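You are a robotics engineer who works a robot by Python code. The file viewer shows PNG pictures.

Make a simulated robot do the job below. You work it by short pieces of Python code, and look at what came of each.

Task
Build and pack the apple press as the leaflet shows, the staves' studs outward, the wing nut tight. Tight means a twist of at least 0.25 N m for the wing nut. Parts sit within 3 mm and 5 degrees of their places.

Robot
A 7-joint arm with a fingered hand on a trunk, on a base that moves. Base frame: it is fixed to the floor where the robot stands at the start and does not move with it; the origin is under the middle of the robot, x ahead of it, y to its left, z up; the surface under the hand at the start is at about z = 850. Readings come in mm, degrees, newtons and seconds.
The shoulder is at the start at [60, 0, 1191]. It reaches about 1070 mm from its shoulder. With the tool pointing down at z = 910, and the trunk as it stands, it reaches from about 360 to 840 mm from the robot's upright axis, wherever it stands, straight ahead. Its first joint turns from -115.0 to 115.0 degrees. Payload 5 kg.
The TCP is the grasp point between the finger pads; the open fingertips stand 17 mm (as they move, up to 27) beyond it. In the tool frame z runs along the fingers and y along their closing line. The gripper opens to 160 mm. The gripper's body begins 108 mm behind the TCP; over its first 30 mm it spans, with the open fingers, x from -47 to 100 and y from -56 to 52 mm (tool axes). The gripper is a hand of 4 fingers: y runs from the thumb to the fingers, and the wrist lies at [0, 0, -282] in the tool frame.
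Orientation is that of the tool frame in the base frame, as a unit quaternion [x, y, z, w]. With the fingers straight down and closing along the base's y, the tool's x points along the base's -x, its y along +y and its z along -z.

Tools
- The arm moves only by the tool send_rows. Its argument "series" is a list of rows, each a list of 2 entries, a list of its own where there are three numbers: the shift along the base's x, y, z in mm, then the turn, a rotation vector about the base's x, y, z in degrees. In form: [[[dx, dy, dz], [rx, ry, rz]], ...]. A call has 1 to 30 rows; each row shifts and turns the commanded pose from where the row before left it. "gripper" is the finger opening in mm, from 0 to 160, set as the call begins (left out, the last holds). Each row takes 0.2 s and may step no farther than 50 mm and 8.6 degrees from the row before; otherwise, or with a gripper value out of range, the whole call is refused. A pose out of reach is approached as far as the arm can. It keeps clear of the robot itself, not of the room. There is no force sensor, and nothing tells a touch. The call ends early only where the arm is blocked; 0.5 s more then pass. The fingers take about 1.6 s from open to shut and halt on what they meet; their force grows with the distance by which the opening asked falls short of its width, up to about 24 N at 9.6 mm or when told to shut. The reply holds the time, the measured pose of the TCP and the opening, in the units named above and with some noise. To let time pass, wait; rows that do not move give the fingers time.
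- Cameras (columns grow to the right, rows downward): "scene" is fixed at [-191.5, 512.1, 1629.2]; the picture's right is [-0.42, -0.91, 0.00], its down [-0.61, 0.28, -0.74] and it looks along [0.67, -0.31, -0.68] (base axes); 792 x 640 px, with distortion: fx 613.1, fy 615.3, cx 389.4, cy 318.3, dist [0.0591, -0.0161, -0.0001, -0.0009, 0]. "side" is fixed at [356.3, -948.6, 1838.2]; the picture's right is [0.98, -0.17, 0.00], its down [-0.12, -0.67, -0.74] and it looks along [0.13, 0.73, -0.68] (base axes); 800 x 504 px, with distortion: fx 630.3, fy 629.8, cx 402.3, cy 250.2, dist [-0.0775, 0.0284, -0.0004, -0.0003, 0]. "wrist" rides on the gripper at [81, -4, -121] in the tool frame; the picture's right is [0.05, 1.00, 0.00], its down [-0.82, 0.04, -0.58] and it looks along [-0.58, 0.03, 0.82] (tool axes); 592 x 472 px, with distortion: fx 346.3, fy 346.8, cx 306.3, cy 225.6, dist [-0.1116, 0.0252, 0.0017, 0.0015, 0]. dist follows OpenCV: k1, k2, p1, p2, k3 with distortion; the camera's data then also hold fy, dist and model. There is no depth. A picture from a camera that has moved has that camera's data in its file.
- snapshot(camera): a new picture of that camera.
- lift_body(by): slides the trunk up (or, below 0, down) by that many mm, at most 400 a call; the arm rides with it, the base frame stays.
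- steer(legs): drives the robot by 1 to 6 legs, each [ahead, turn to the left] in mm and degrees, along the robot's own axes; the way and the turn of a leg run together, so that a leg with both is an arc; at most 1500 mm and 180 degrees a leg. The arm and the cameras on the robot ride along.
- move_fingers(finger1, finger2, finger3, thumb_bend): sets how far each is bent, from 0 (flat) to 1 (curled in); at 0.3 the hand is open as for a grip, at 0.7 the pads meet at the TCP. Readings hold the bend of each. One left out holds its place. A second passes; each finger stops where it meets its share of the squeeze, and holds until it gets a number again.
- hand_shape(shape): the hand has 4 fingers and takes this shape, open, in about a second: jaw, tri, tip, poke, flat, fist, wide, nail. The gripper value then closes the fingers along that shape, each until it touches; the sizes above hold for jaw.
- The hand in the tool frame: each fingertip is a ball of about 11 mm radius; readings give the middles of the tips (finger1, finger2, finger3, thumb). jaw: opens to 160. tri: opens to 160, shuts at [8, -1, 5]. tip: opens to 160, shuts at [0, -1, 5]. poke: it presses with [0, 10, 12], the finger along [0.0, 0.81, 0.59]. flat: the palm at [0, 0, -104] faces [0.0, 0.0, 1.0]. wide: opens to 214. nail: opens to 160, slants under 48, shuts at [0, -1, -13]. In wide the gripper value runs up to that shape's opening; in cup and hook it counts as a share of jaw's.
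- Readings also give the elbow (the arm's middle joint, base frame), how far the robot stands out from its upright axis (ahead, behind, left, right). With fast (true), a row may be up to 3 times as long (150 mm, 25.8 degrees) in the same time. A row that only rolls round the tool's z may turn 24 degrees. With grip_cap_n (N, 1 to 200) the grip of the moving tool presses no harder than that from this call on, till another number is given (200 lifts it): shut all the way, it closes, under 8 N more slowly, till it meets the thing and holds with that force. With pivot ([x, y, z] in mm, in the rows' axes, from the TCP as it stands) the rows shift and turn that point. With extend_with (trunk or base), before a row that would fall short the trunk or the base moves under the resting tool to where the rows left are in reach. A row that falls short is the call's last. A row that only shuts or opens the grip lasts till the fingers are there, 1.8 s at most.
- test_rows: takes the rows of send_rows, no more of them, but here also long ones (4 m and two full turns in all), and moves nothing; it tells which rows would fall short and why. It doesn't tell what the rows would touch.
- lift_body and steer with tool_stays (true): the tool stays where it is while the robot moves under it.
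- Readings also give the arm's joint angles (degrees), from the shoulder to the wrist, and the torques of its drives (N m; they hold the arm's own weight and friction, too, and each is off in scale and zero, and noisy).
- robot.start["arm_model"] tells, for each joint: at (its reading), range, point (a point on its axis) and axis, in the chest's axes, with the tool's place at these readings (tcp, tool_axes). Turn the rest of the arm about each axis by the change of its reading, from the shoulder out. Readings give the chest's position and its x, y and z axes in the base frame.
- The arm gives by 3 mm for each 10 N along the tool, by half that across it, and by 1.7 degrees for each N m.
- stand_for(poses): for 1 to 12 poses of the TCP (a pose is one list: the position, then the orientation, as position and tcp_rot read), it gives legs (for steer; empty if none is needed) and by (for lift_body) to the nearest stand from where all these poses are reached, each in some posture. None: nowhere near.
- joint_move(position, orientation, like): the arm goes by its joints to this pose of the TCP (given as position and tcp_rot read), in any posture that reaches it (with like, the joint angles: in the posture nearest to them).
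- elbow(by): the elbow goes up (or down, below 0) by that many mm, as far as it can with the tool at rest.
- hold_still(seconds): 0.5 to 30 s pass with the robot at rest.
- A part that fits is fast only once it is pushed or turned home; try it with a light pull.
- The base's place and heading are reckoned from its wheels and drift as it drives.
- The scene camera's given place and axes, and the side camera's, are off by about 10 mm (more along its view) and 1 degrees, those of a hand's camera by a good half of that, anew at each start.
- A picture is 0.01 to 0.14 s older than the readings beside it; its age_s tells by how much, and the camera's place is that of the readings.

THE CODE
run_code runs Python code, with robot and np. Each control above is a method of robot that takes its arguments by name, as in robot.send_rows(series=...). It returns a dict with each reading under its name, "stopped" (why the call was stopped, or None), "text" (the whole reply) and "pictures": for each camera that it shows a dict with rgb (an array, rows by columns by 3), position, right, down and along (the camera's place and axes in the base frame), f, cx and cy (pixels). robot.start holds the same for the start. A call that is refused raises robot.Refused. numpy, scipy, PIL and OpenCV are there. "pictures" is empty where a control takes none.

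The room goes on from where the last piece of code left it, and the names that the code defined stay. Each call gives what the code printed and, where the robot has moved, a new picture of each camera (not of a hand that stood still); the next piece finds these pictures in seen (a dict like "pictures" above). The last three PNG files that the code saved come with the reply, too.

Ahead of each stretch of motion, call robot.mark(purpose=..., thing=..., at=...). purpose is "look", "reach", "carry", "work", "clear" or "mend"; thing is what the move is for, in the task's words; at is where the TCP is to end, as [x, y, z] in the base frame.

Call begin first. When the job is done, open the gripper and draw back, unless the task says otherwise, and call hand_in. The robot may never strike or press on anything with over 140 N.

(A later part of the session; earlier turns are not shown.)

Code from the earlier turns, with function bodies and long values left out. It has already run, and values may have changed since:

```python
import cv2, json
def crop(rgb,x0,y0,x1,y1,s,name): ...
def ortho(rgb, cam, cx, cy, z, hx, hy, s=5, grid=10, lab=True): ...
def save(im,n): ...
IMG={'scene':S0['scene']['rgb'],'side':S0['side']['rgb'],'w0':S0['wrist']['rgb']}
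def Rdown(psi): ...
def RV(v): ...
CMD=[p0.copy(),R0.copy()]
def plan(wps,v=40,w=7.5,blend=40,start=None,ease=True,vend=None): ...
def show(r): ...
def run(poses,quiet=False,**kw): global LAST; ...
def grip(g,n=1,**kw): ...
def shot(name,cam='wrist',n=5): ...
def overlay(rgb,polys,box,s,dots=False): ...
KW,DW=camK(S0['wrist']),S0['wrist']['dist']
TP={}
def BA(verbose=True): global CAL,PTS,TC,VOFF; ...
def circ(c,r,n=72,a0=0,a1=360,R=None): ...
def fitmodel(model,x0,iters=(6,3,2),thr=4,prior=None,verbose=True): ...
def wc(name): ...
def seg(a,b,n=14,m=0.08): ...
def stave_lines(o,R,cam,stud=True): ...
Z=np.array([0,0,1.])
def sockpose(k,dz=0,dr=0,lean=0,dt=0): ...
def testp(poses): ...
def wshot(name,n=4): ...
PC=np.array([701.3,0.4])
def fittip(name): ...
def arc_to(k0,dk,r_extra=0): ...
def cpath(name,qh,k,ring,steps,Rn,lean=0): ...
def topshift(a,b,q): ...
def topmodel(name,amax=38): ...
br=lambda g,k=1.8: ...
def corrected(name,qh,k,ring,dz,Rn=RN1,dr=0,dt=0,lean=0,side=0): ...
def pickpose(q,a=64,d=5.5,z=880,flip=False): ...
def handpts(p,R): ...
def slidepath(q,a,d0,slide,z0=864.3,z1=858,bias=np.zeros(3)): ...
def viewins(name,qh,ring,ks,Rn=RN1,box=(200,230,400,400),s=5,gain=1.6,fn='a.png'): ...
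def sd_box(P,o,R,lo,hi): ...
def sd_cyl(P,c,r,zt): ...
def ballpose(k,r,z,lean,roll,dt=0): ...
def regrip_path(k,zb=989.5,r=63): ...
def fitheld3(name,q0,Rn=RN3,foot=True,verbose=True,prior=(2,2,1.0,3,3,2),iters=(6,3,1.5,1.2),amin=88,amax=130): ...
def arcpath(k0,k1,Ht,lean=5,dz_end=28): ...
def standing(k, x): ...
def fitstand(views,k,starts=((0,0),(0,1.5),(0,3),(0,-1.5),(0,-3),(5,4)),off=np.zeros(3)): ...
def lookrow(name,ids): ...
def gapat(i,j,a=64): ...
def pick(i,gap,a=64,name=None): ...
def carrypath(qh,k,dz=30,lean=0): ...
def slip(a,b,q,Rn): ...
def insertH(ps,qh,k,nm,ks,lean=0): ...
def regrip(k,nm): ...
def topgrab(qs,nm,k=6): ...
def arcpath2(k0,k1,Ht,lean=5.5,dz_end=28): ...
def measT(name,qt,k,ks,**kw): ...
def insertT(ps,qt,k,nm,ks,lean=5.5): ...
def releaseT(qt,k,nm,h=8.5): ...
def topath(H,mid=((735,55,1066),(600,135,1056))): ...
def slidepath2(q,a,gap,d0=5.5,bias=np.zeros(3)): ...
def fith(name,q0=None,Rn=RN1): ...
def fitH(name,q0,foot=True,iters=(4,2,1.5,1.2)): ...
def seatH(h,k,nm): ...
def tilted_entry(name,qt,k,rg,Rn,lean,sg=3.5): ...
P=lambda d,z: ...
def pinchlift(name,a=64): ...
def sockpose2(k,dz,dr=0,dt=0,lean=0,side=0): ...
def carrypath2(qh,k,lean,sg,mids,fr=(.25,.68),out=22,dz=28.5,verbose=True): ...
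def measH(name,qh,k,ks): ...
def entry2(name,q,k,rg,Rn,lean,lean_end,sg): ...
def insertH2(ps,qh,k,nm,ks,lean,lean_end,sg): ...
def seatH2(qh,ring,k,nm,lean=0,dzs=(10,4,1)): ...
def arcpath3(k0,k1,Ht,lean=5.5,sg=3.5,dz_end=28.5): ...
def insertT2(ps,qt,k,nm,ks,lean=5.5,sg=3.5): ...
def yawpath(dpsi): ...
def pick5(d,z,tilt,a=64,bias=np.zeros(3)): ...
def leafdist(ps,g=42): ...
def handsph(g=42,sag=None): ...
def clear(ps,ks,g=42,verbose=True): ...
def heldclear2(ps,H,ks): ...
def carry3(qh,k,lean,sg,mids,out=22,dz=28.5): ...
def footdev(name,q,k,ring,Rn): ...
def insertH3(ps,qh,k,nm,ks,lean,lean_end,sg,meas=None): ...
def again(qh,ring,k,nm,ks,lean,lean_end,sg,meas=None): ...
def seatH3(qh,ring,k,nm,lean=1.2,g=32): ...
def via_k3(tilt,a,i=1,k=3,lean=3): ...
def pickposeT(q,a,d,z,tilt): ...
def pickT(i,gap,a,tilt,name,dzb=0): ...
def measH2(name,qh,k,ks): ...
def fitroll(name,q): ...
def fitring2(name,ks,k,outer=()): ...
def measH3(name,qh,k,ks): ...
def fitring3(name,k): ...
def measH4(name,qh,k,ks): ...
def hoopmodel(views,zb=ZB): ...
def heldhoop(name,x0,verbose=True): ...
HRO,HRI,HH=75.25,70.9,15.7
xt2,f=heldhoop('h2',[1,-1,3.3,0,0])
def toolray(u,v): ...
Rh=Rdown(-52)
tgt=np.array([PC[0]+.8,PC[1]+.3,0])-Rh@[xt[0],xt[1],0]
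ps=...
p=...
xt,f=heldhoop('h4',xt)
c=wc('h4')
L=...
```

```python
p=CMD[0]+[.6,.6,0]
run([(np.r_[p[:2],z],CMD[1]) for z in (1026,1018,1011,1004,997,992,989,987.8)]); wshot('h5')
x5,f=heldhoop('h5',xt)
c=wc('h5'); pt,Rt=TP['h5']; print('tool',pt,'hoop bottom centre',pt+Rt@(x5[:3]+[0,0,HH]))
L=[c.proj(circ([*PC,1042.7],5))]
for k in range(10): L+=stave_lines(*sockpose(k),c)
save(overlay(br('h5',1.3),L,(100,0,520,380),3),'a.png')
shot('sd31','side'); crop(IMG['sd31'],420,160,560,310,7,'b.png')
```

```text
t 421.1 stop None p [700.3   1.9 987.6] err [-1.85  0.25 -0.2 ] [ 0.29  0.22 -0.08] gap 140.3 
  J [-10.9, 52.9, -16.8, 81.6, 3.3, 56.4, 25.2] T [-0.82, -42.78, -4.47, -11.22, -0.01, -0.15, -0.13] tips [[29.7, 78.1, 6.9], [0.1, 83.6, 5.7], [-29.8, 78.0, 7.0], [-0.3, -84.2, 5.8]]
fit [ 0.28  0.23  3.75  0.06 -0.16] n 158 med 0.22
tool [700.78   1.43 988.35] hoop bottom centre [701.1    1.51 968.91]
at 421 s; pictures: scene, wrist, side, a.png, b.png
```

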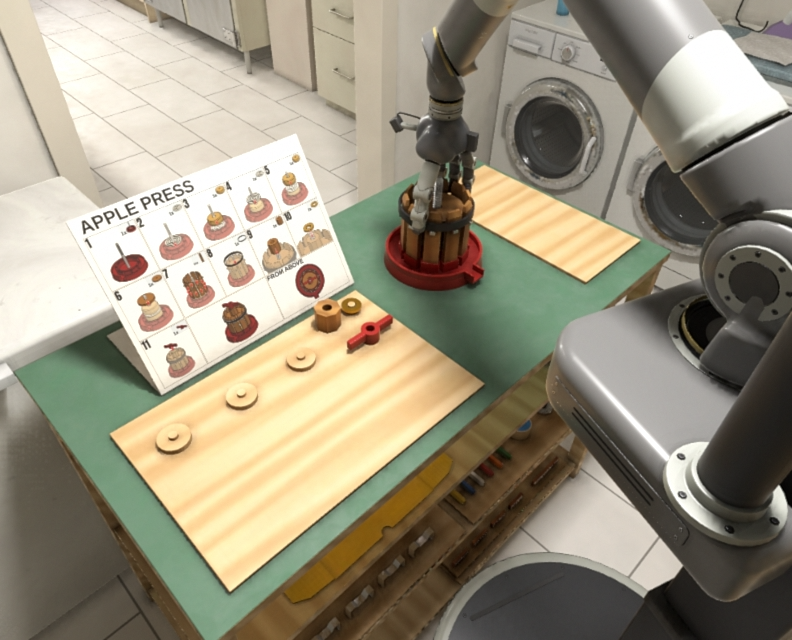

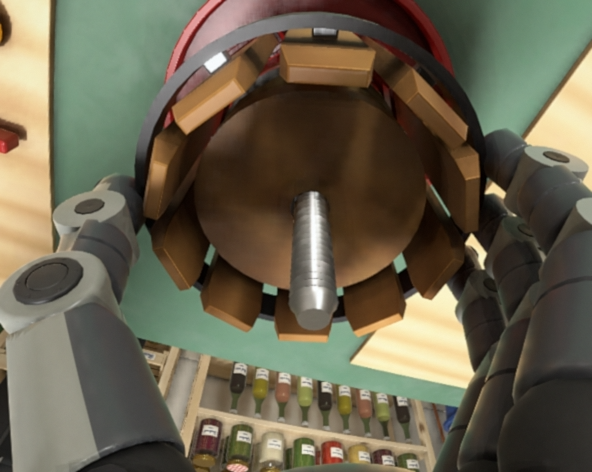

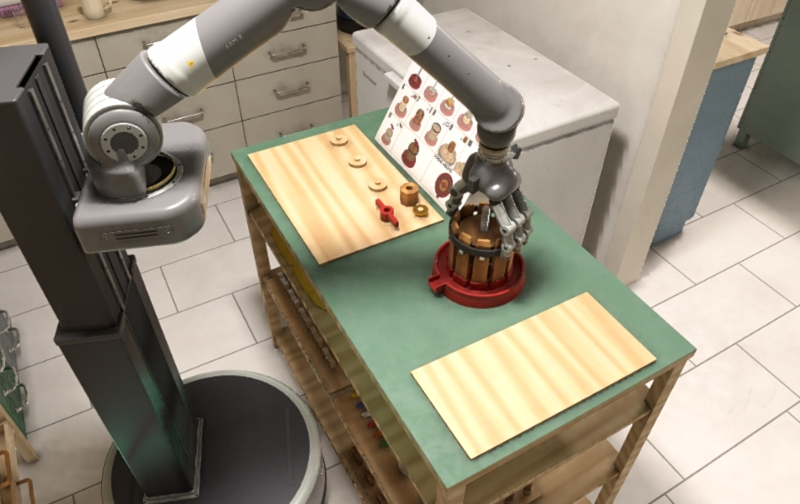

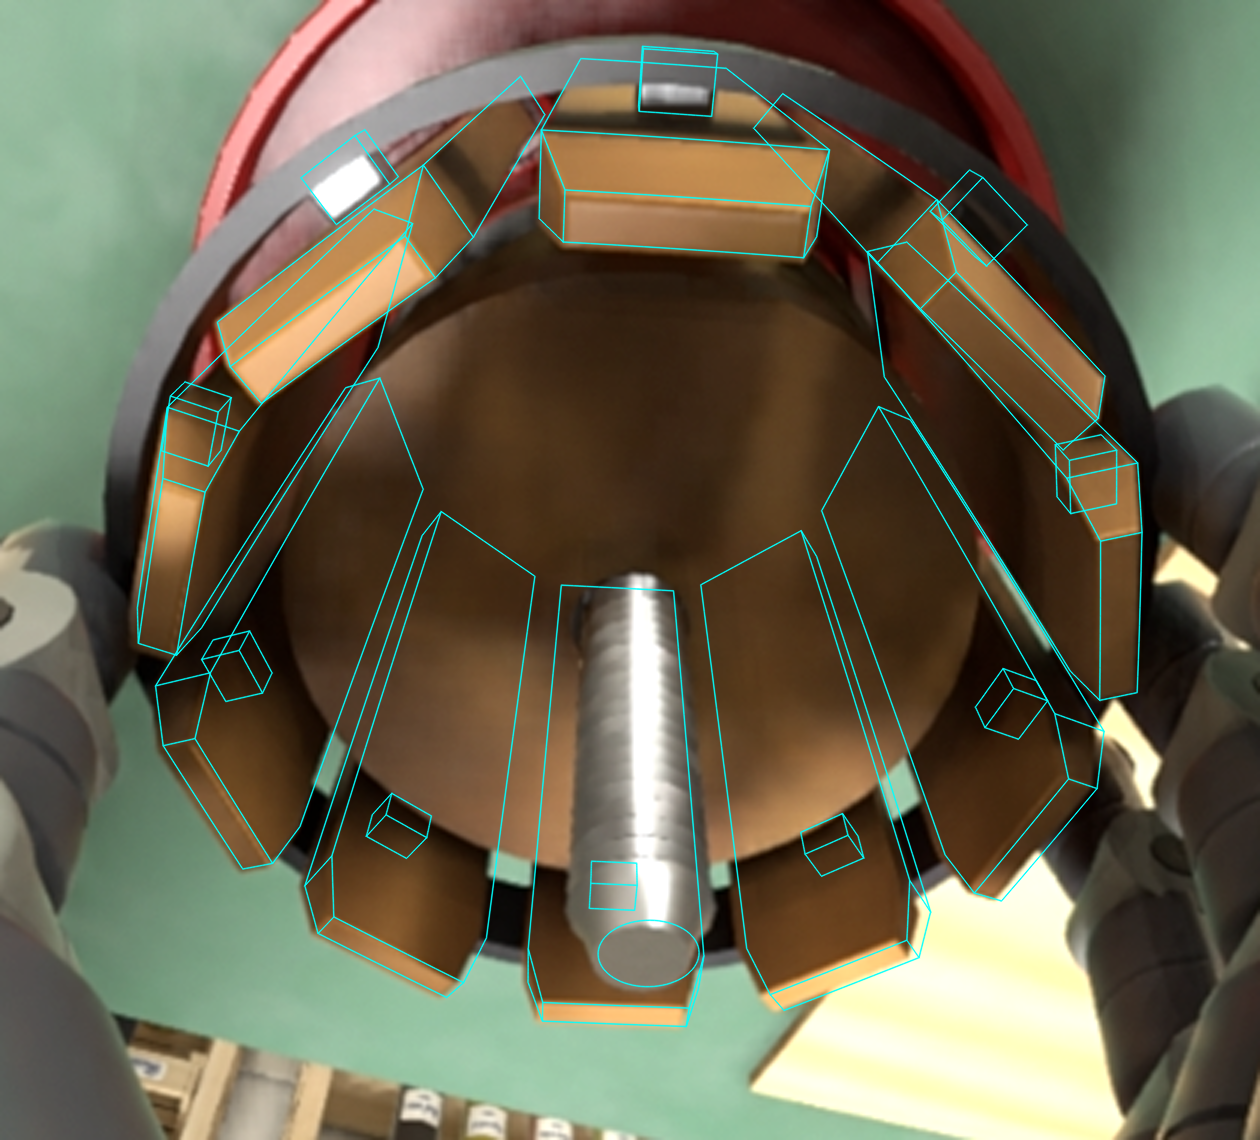

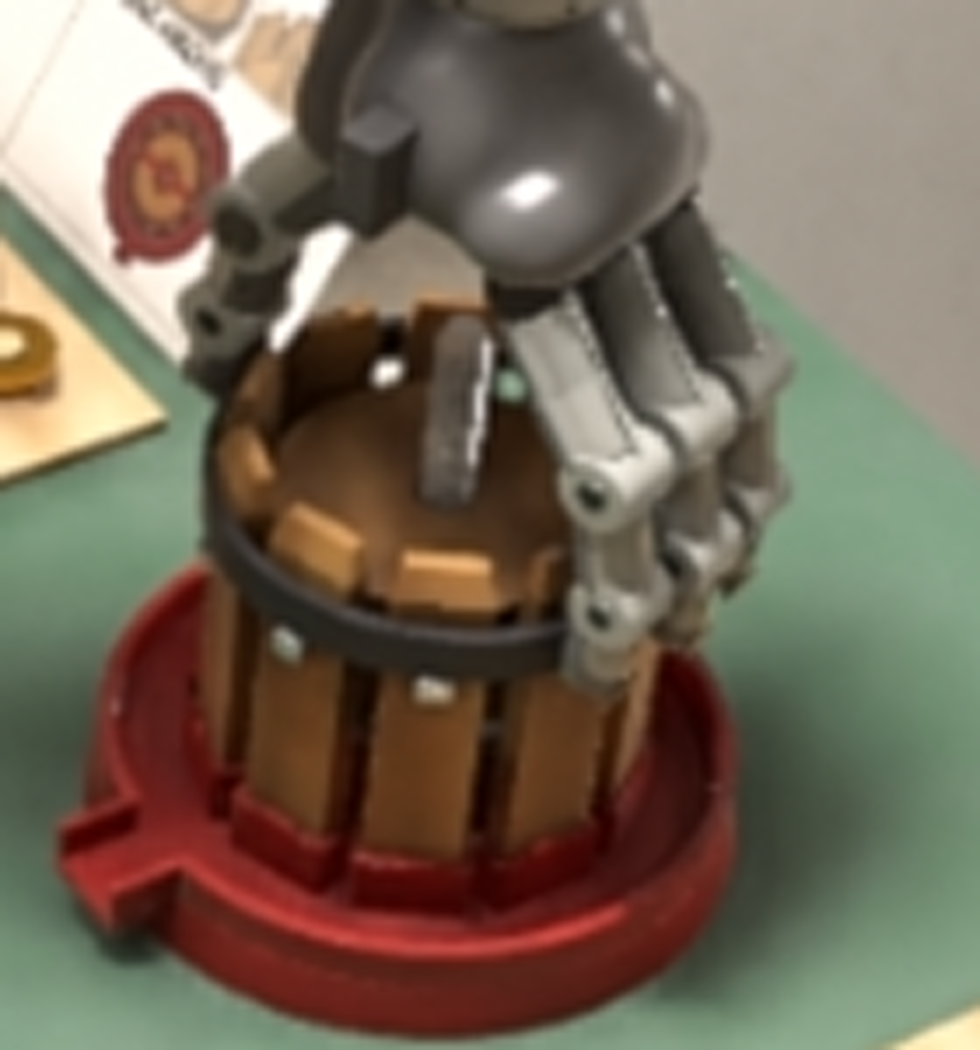

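```python
run([(CMD[0]+[0,-.9,-.6],CMD[1])],quiet=True)
robot.mark(purpose='clear',thing='hoop',at=CMD[0].tolist())
grip(166,1); wshot('h6')
x6,f=heldhoop('h6',x5); pt,Rt=TP['h6']; print('hoop bottom centre',pt+Rt@(x6[:3]+[0,0,HH]))
# which stored wrist pictures show the block best
B0=np.array([593.9,274.2,898.4])
for n in TP:
    c=wc(n); d=(B0-c.t)@c.R[:,2]
    if d>30:
        uv=c.proj(B0[None])[0]
        if 30<uv[0]<560 and 30<uv[1]<440 and np.linalg.norm(B0-c.t)<420: print(n,uv.round(),round(np.linalg.norm(B0-c.t)),(c.t-B0).round())
```

```text
t 426.7 stop None p [702.2   0.1 986.4] err [ 0.05 -0.65 -0.8 ] [ 0.29  0.22 -0.08] gap 162.0 
  J [-10.8, 52.9, -16.8, 81.5, 3.3, 56.4, 25.1] T [-0.11, -41.03, -3.31, -11.26, -0.09, -0.05, -0.05] tips [[29.6, 92.9, 4.9], [-0.5, 94.3, 5.3], [-29.9, 93.7, 5.3], [-0.3, -96.4, 1.4]]
fit [ 0.35  0.67  4.41 -0.18 -0.28] n 157 med 0.21
hoop bottom centre [702.45  -0.38 967.02]
w0 [482. 171.] 408 [-148. -197.  325.]
w1 [336. 220.] 339 [-168.   95.  279.]
w2 [337. 374.] 347 [-140.  262.  180.]
g2 [340. 417.] 327 [-139.  261.  139.]
w13 [360. 291.] 246 [-101.  146.  170.]
g21 [375. 377.] 206 [-101.  146.  104.]
g22 [366. 324.] 228 [-102.  146.  142.]
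w15 [412. 349.] 276 [-178. -148.  151.]
p1 [435. 396.] 258 [-179. -146.  114.]
p2 [438. 415.] 251 [-179. -145.  100.]
p3 [421. 364.] 276 [-186. -148.  141.]
p4 [429. 421.] 259 [-187. -148.  102.]
p5 [412. 375.] 282 [-194. -150.  140.]
p6 [413. 375.] 282 [-194. -150.  140.]
p19 [479. 284.] 378 [ 114. -270.  238.]
p20 [475. 304.] 386 [ 109. -292.  228.]
p21 [479. 311.] 380 [ 108. -291.  220.]
p22 [483. 319.] 380 [ 112. -292.  216.]
p23 [487. 335.] 370 [ 103. -291.  204.]
p24 [487. 335.] 370 [ 103. -291.  204.]
w20 [487. 335.] 370 [ 103. -291.  204.]
s5b [221. 421.] 334 [-301.  -50.  135.]
at 427 s; pictures: scene, wrist, side
```

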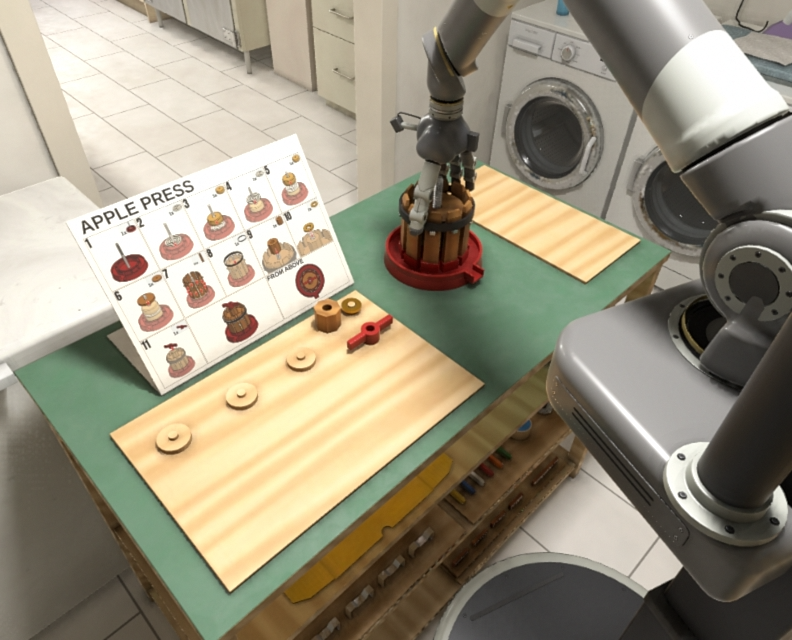

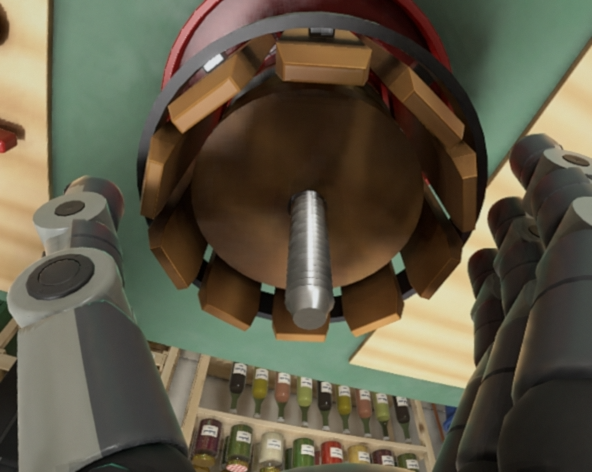

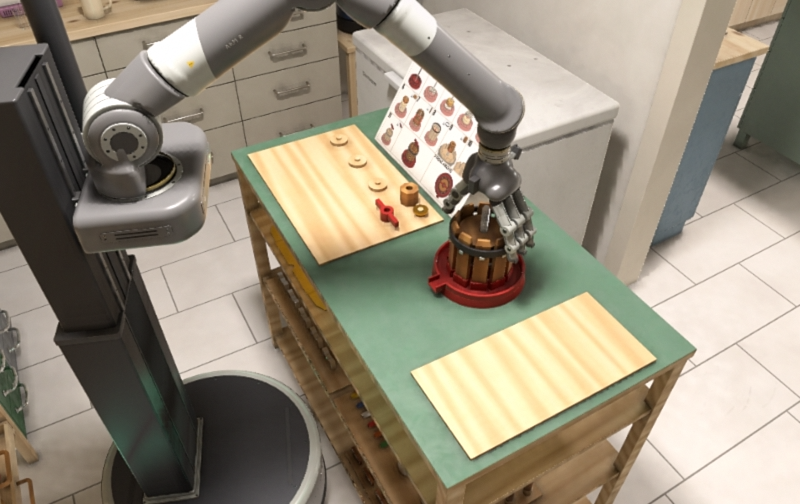

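```python
ims=[]
for n in ['w13','p2','w20']:
    ims.append(ortho(br(n,1.3),wc(n),594,274,898.4,36,36,s=6))
save(np.hstack(ims),'a.png')
ims=[]
for n in ['g21','p2','s1f']:
    c=wc(n); uv=c.proj(np.array([[580,235,875.]]))[0]; x0,y0=int(np.clip(uv[0]-110,0,592-220)),int(np.clip(uv[1]-80,0,472-160))
    ims.append(cv2.resize(br(n,1.3)[y0:y0+160,x0:x0+220],None,fx=4,fy=4,interpolation=cv2.INTER_CUBIC))
save(np.vstack(ims),'b.png')
```

```text
at 427 s; pictures: a.png, b.png
```

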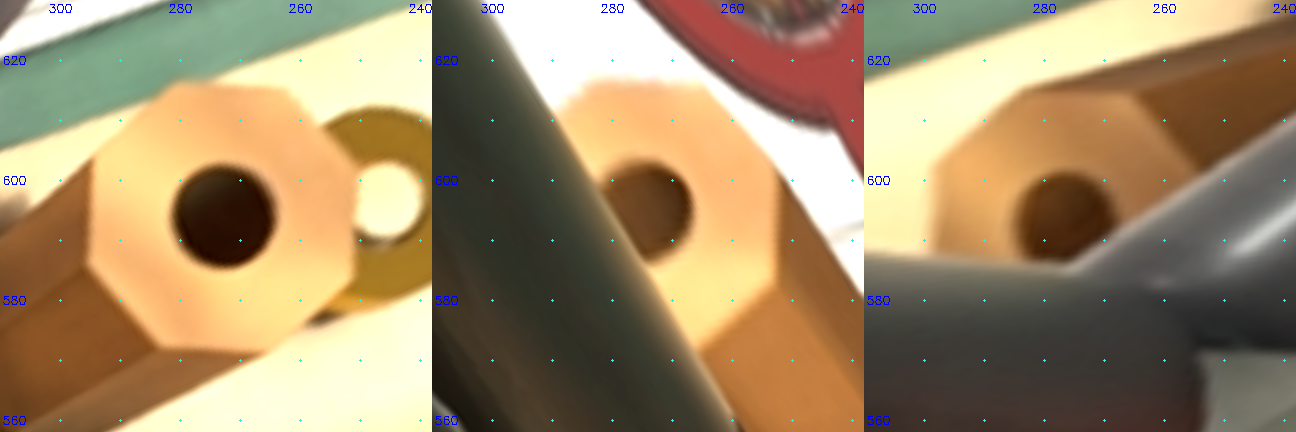

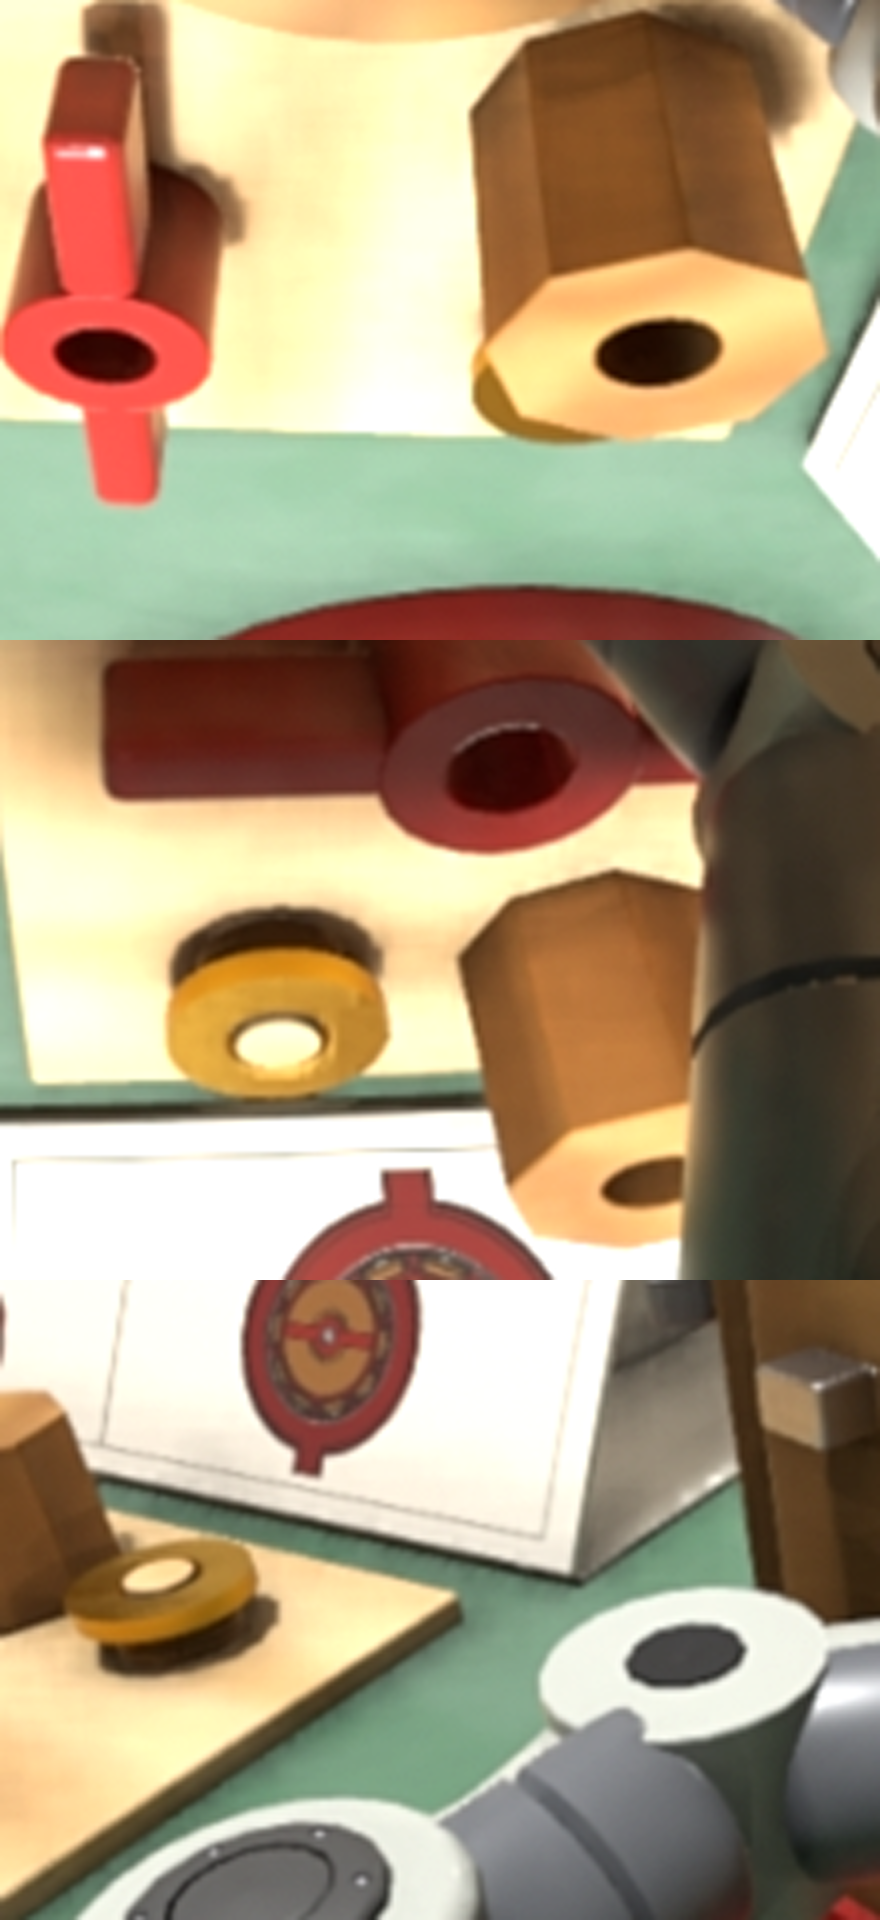

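```python
Rb=Rdown(-93.2); p=CMD[0].copy()
ps=plan([(np.r_[p[:2],1082],CMD[1]),(np.array([640,150,1075.]),Rdown(-78)),(np.array([594.5,274,985.]),Rb),(np.array([594.5,274,930.]),Rb)],v=42,blend=30)
for q,R in ps: print(q.round(0),round(np.hypot(*(q[:2]-PC))))
testp(ps); print(np.round(leafdist(ps,160)))
```

```text
[ 702.    1. 1003.] 1
[ 702.    1. 1034.] 1
[ 701.    4. 1069.] 4
[ 691.   27. 1081.] 29
[ 676.   63. 1079.] 67
[ 661.   99. 1077.] 106
[ 647.  134. 1075.] 144
[ 634.  167. 1063.] 179
[ 623.  197. 1041.] 211
[ 612.  227. 1019.] 243
[601. 257. 997.] 275
[595. 273. 968.] 293
[594. 274. 943.] 294
[594. 274. 930.] 294
every row is in reach
[155 168 177 168 148 133 122 112 102  88  71  53  41  35]
at 427 s; pictures: scene, wrist, side
```

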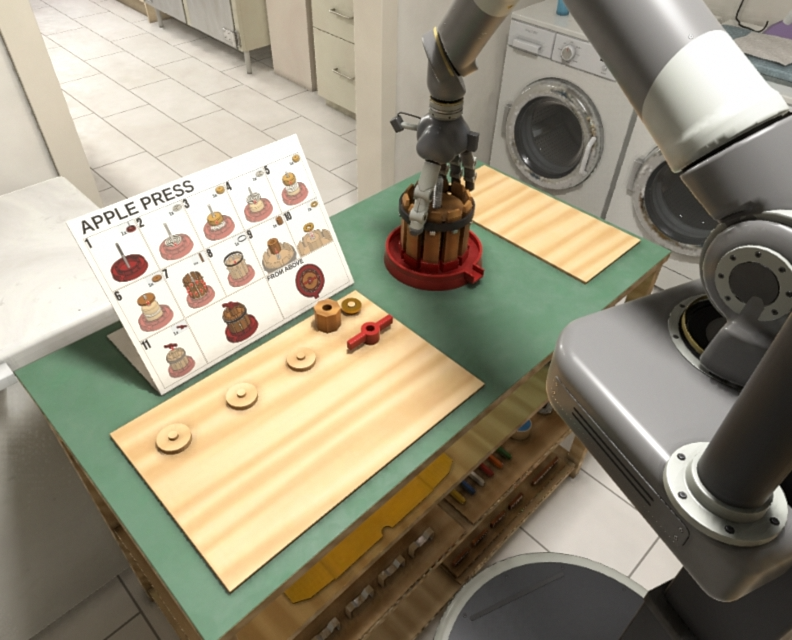

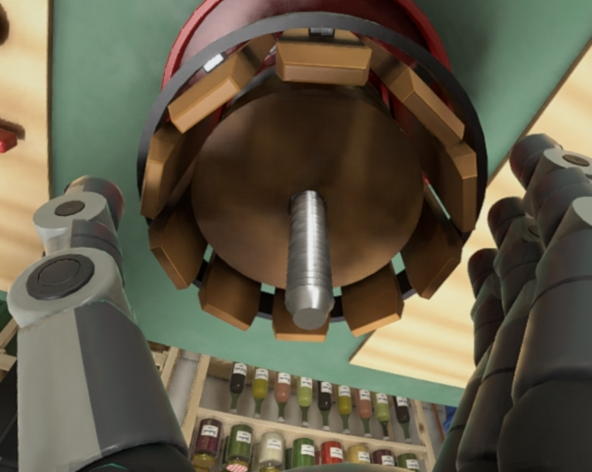

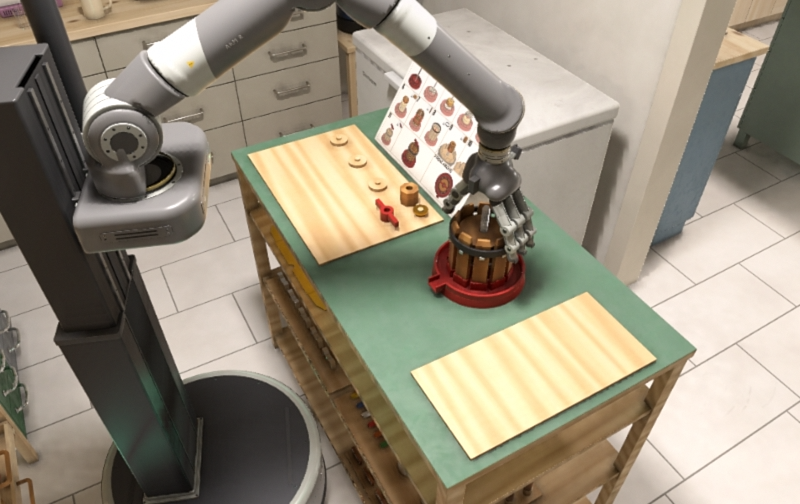

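```python
ps=plan([(np.r_[p[:2],1082],CMD[1]),(np.array([640,150,1075.]),Rdown(-78)),(np.array([594.5,274,990.]),Rb),(np.array([594.5,274,940.]),Rb)],v=42,blend=30)
robot.mark(purpose='reach',thing='wooden block',at=[594,274,895])
run(ps)
LAST=robot.hand_shape(shape='tip'); show(LAST)
wshot('b0')
def octv(x,z=None):  # cx,cy,z,apothem,yaw
    a=np.radians(x[4]+22.5+45*np.arange(9)); r=x[3]/np.cos(np.pi/8)
    return np.c_[x[0]+r*np.cos(a),x[1]+r*np.sin(a),np.full(9,x[2] if z is None else z)]
def blockmodel(views,rh=8.5):
    def f(x):
        out=[]
        for rgb,c in views:
            Vv=octv(x); out+=[(rgb,c,seg(Vv[i],Vv[i+1],8,.15),'edge') for i in range(8)]
            out.append((rgb,c,circ(x[:3],x[5],48),'edge'))
        return out
    return f
f=blockmodel([(IMG['b0'],wc('b0')),(IMG['w13'],wc('w13'))]); xb=fitmodel(f,[593.9,274,898.4,22.3,-3.2,8.5],iters=(5,3,1.5),prior=[5,5,2,2,5,1])
f=blockmodel([(IMG['b0'],wc('b0'))]); xb1=fitmodel(f,xb,iters=(4,2,1.5),prior=[5,5,.05,2,5,1])
save(overlay(IMG['b0'],[c.proj(P) for _,c,P,_ in f(xb1)],(150,0,560,330),3),'a.png')
```

```text
t 429.7 stop None p [593.4 273.4 938.9] err [-1.1 -0.6 -1.1] [-0.1   0.35 -0.12] gap 162.0 
  J [-44.8, 55.2, -25.1, 90.2, 18.5, 49.0, 85.8] T [-0.04, -40.22, -5.55, -8.48, 0.01, -0.13, -0.01] tips [[29.6, 92.9, 4.9], [-0.5, 94.3, 5.3], [-29.9, 93.7, 5.3], [-0.3, -96.4, 1.4]]
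t 430.6 stop None p [595.2 273.3 939.4] err [ 0.7 -0.7 -0.6] [-0.11  0.12 -0.01] gap 159.0 
  J [-44.8, 55.1, -25.1, 90.4, 18.6, 48.8, 85.8] T [-0.39, -38.97, -5.58, -9.42, -0.05, 0.02, -0.05] tips [[29.7, 122.7, -14.3], [0.3, 90.4, 6.6], [-30.0, 121.0, -12.0], [0.6, -93.1, 4.1]]
fit [593.15 274.15 899.79  22.02  -3.43   8.77] n 226 med 0.15
fit [593.18 274.2  899.79  22.01  -3.4    8.84] n 117 med 0.1
at 431 s; pictures: scene, wrist, side, a.png
```

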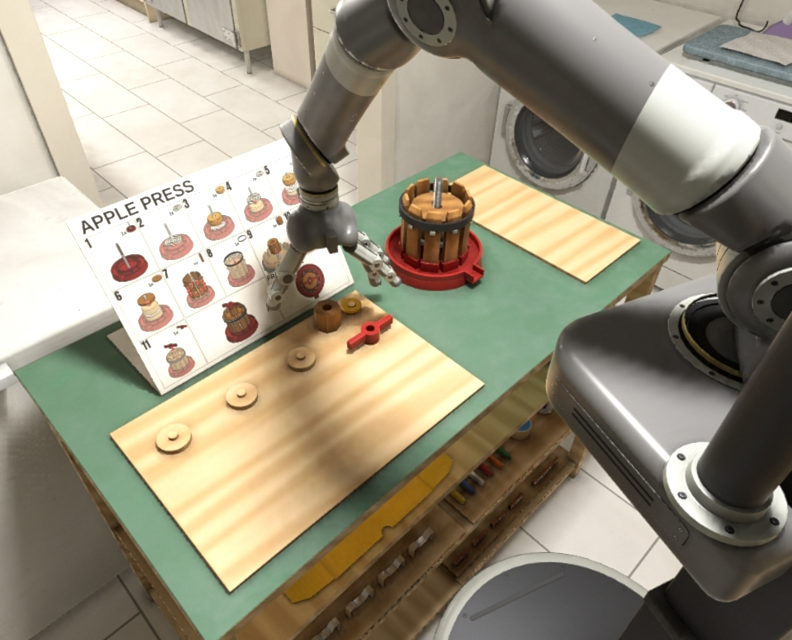

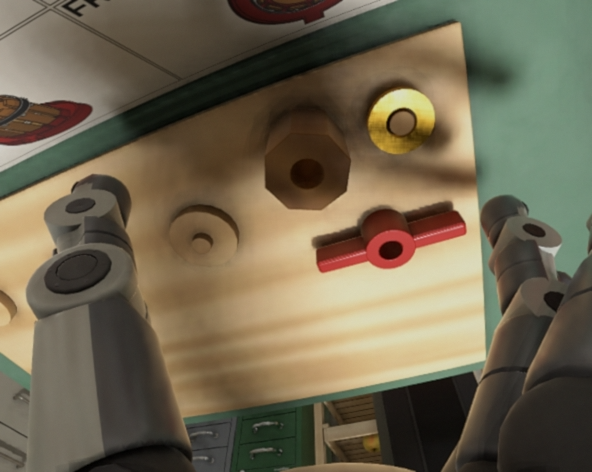

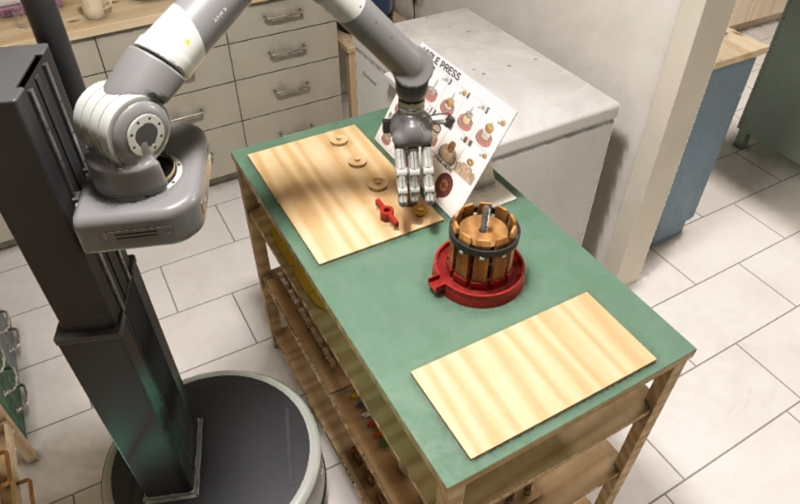

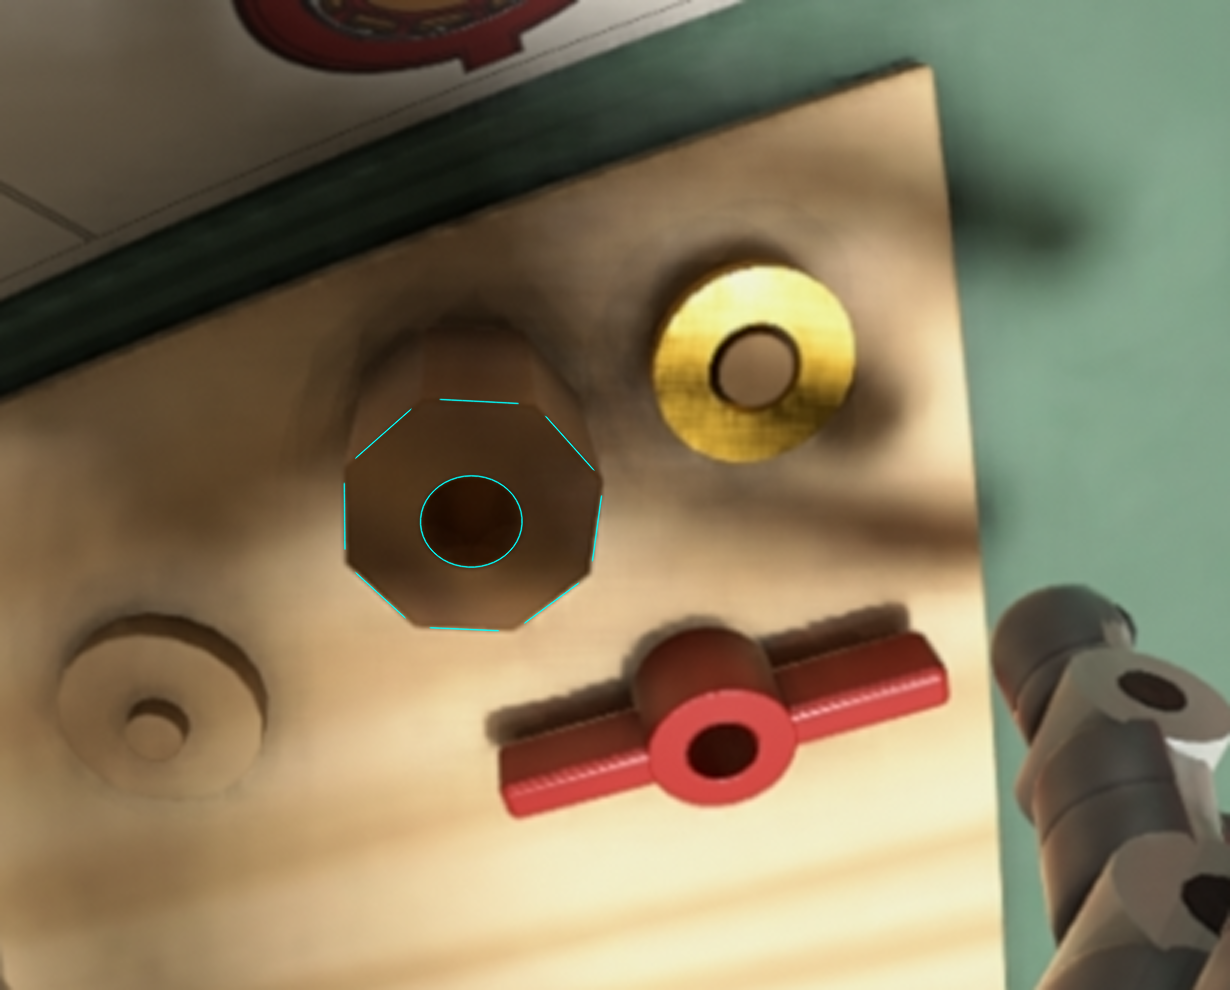

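```python
BC=xb[:2].copy(); BT=xb[2]
Rb=Rdown(-93.4)
ps=plan([(np.array([BC[0]+.3,BC[1]+.5,897.5]),Rb)],v=8.5); print(len(ps), leafdist(ps[-1:],60))
run(ps,gripper=60,grip_cap_n=10); wshot('b1')
f=blockmodel([(IMG['b1'],wc('b1'))]); x=fitmodel(f,xb,iters=(4,2,1.5),prior=[5,5,.05,2,5,1]); pt,Rt=TP['b1']; print(pt,'block in tool',Rt.T@(x[:3]-pt))
```

```text
7 [36]
t 432.5 stop None p [591.9 273.3 897.7] err [-1.55 -1.35  0.2 ] [-0.11  0.23  0.19] gap 67.7 
  J [-43.7, 59.4, -23.3, 89.0, 21.3, 45.1, 85.9] T [-0.24, -40.89, -5.48, -7.82, -0.04, -0.23, 0.02] tips [[29.5, 124.8, -14.7], [-0.1, 40.4, 5.5], [-30.1, 125.3, -14.8], [0.5, -49.2, 4.5]]
fit [592.95 274.28 899.79  21.96  -2.98   8.81] n 115 med 0.19
[591.89 273.31 897.87] block in tool [ 1.   -1.02 -1.93]
at 433 s; pictures: scene, wrist, side
```

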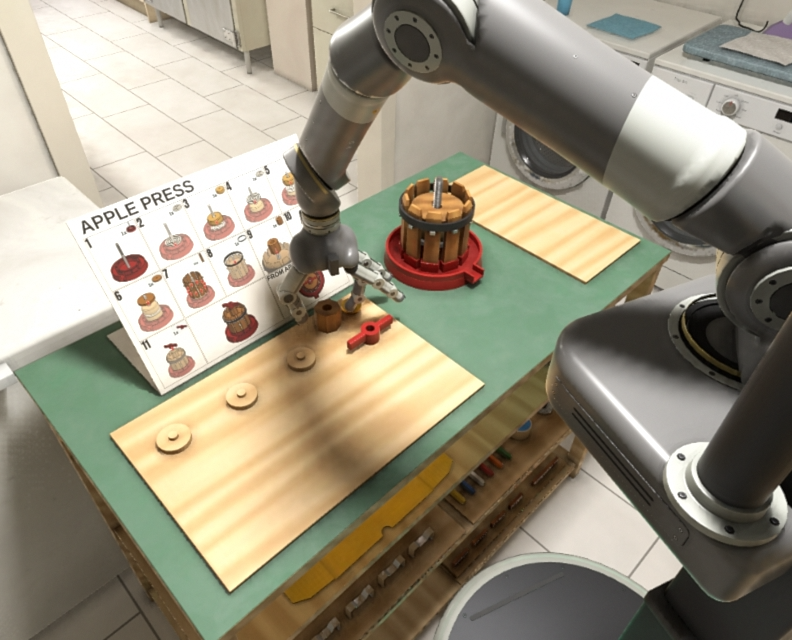

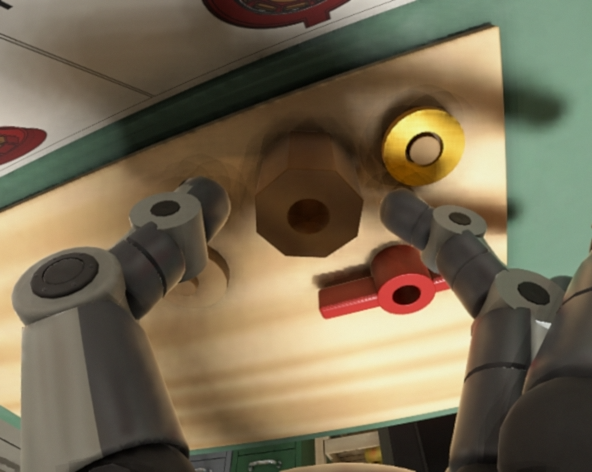

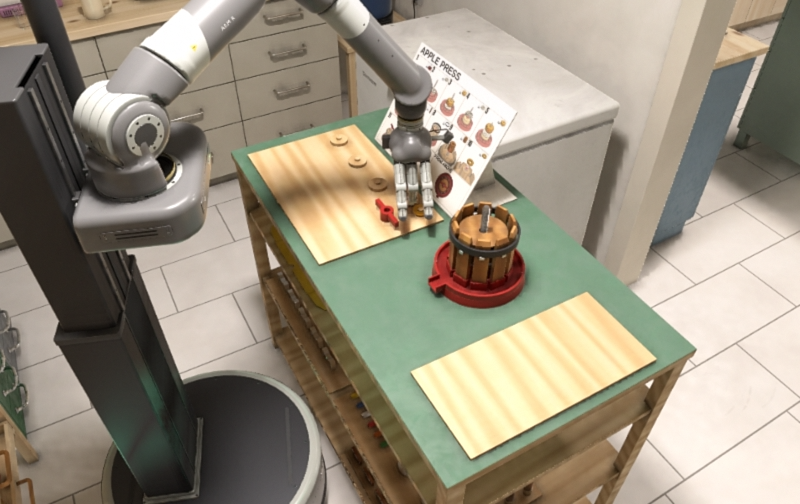

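```python
run([(CMD[0]+[.8,.8,-2.3],Rb)],quiet=True)
grip(32,2,grip_cap_n=10); wshot('b2')
def heldblock(name,x0,L=43.1,verbose=True):
    rgb=IMG[name]; c=TC
    def f(x): # top centre in tool, rx, ry, yaw
        R=RV([x[3],x[4],0])@RV([0,0,x[5]]); o=np.array(x[:3]); Vv=octv([0,0,0,22.0,0]); T=o+Vv@R.T; B=o+(Vv+[0,0,L])@R.T
        out=[(rgb,c,seg(T[i],T[i+1],8,.15),'edge') for i in range(8)]+[(rgb,c,circ(o,8.8,48,R=R),'edge')]
        out+=[(rgb,c,seg(B[i],B[i+1],8,.15),'edge') for i in (0,6,7)]
        out+=[(rgb,c,seg(T[i],B[i],10,.15),'edge') for i in (0,7)]
        return out
    x=fitmodel(f,x0,iters=(4,2.5,1.5),thr=1.5,prior=[3,3,3,3,3,3],verbose=verbose); return x,f
xk2,f=heldblock('b2',[0,0,-4.4,0,0,0])
robot.mark(purpose='carry',thing='wooden block',at=[701.5,0.5,1019])
p=CMD[0].copy(); run([(p+Z*d,Rb) for d in (4,12,24,38,48,54)]); wshot('b3')
xk,f=heldblock('b3',xk2)
save(overlay(br('b3',1.6),[c.proj(P) for _,c,P,_ in f(xk)],(180,100,450,300),4),'a.png')
```

```text
t 434.7 stop None p [592.1 274.3 894.8] err [-2.15 -1.15 -0.4 ] [-0.11  0.12  0.19] gap 40.4 
  J [-43.7, 59.7, -23.2, 88.7, 21.4, 45.0, 86.0] T [0.1, -40.77, -5.56, -8.62, -0.06, 0.0, -0.05] tips [[29.9, 104.7, -0.9], [-0.4, 30.3, 6.3], [-30.2, 104.7, -0.7], [-0.2, -31.5, 4.1]]
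fit [ 0.31  0.08 -3.87  0.57 -0.38  0.75] n 146 med 0.2
t 436.3 stop None p [592.2 273.2 949.8] err [-2.05 -2.25  0.6 ] [-0.11  0.12  0.19] gap 40.4 
  J [-45.3, 53.9, -25.5, 91.0, 18.1, 49.5, 85.8] T [-0.83, -38.5, -6.23, -9.46, -0.05, 0.07, -0.13] tips [[30.4, 93.0, 4.4], [-0.4, 30.3, 6.3], [-29.7, 95.5, 3.6], [-0.2, -31.5, 4.1]]
fit [ 0.13  0.12 -3.62  0.37 -0.62  0.03] n 148 med 0.19
at 436 s; pictures: scene, wrist, side, a.png
```

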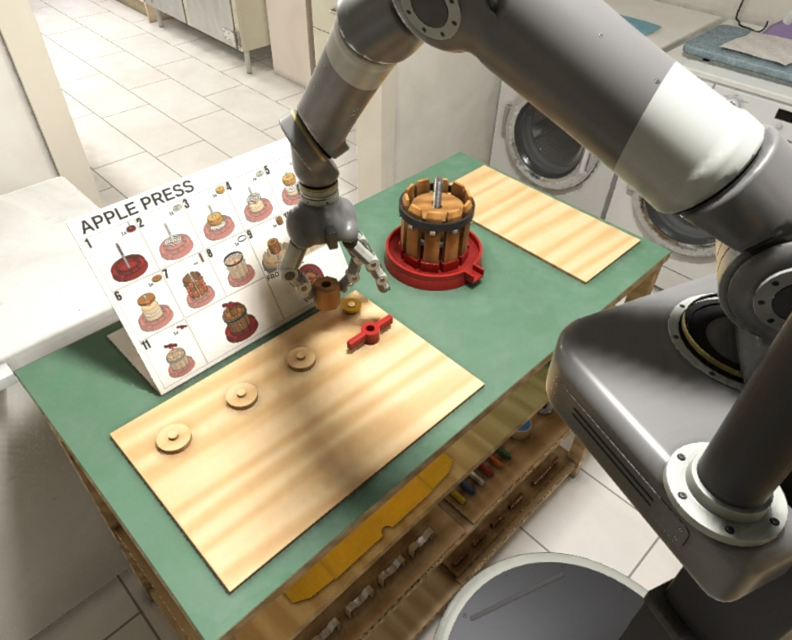

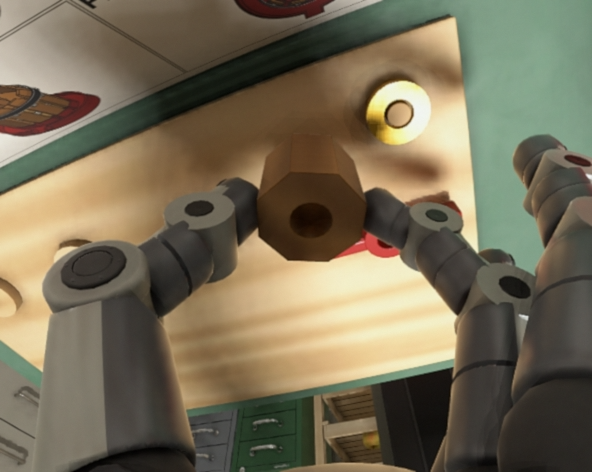

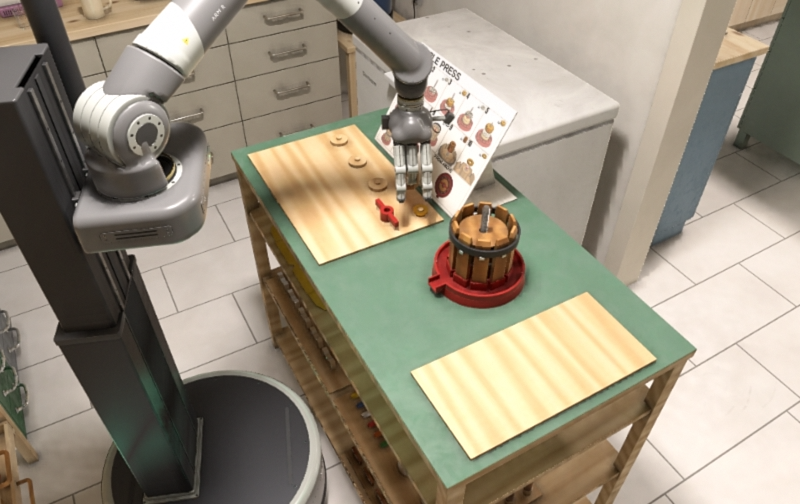

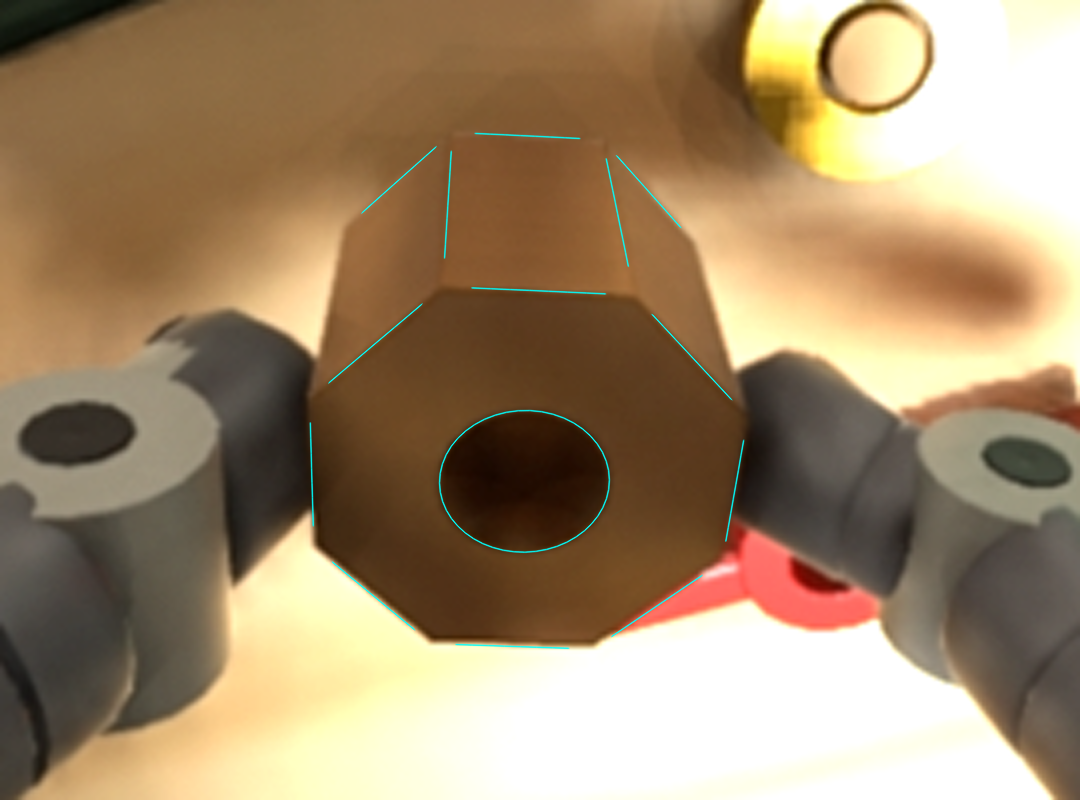

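```python
def tipfit(name,x0=None):
    c=wc(name); f=lambda x:[(IMG[name],c,circ([x[0],x[1],1042.7],x[2],40),'edge')]
    x=fitmodel(f,[*PC,5],iters=(4,2,1.5),thr=1.5,prior=[2,2,.5]); return x,f
ims=[]
for n in ('h4','h5','h6'):
    x,f=tipfit(n); uv=wc(n).proj(np.array([[*x[:2],1042.7]]))[0].astype(int)
    ims.append(overlay(br(n,1.2),[c.proj(P) for _,c,P,_ in f(x)],(uv[0]-35,uv[1]-60,uv[0]+35,uv[1]+25),6))
save(np.hstack(ims),'a.png')
```

```text
fit [700.05  -0.33   4.93] n 38 med 0.19
fit [700.27   0.44   4.97] n 38 med 0.11
fit [701.93   1.06   4.9 ] n 40 med 0.09
at 436 s; pictures: a.png
```

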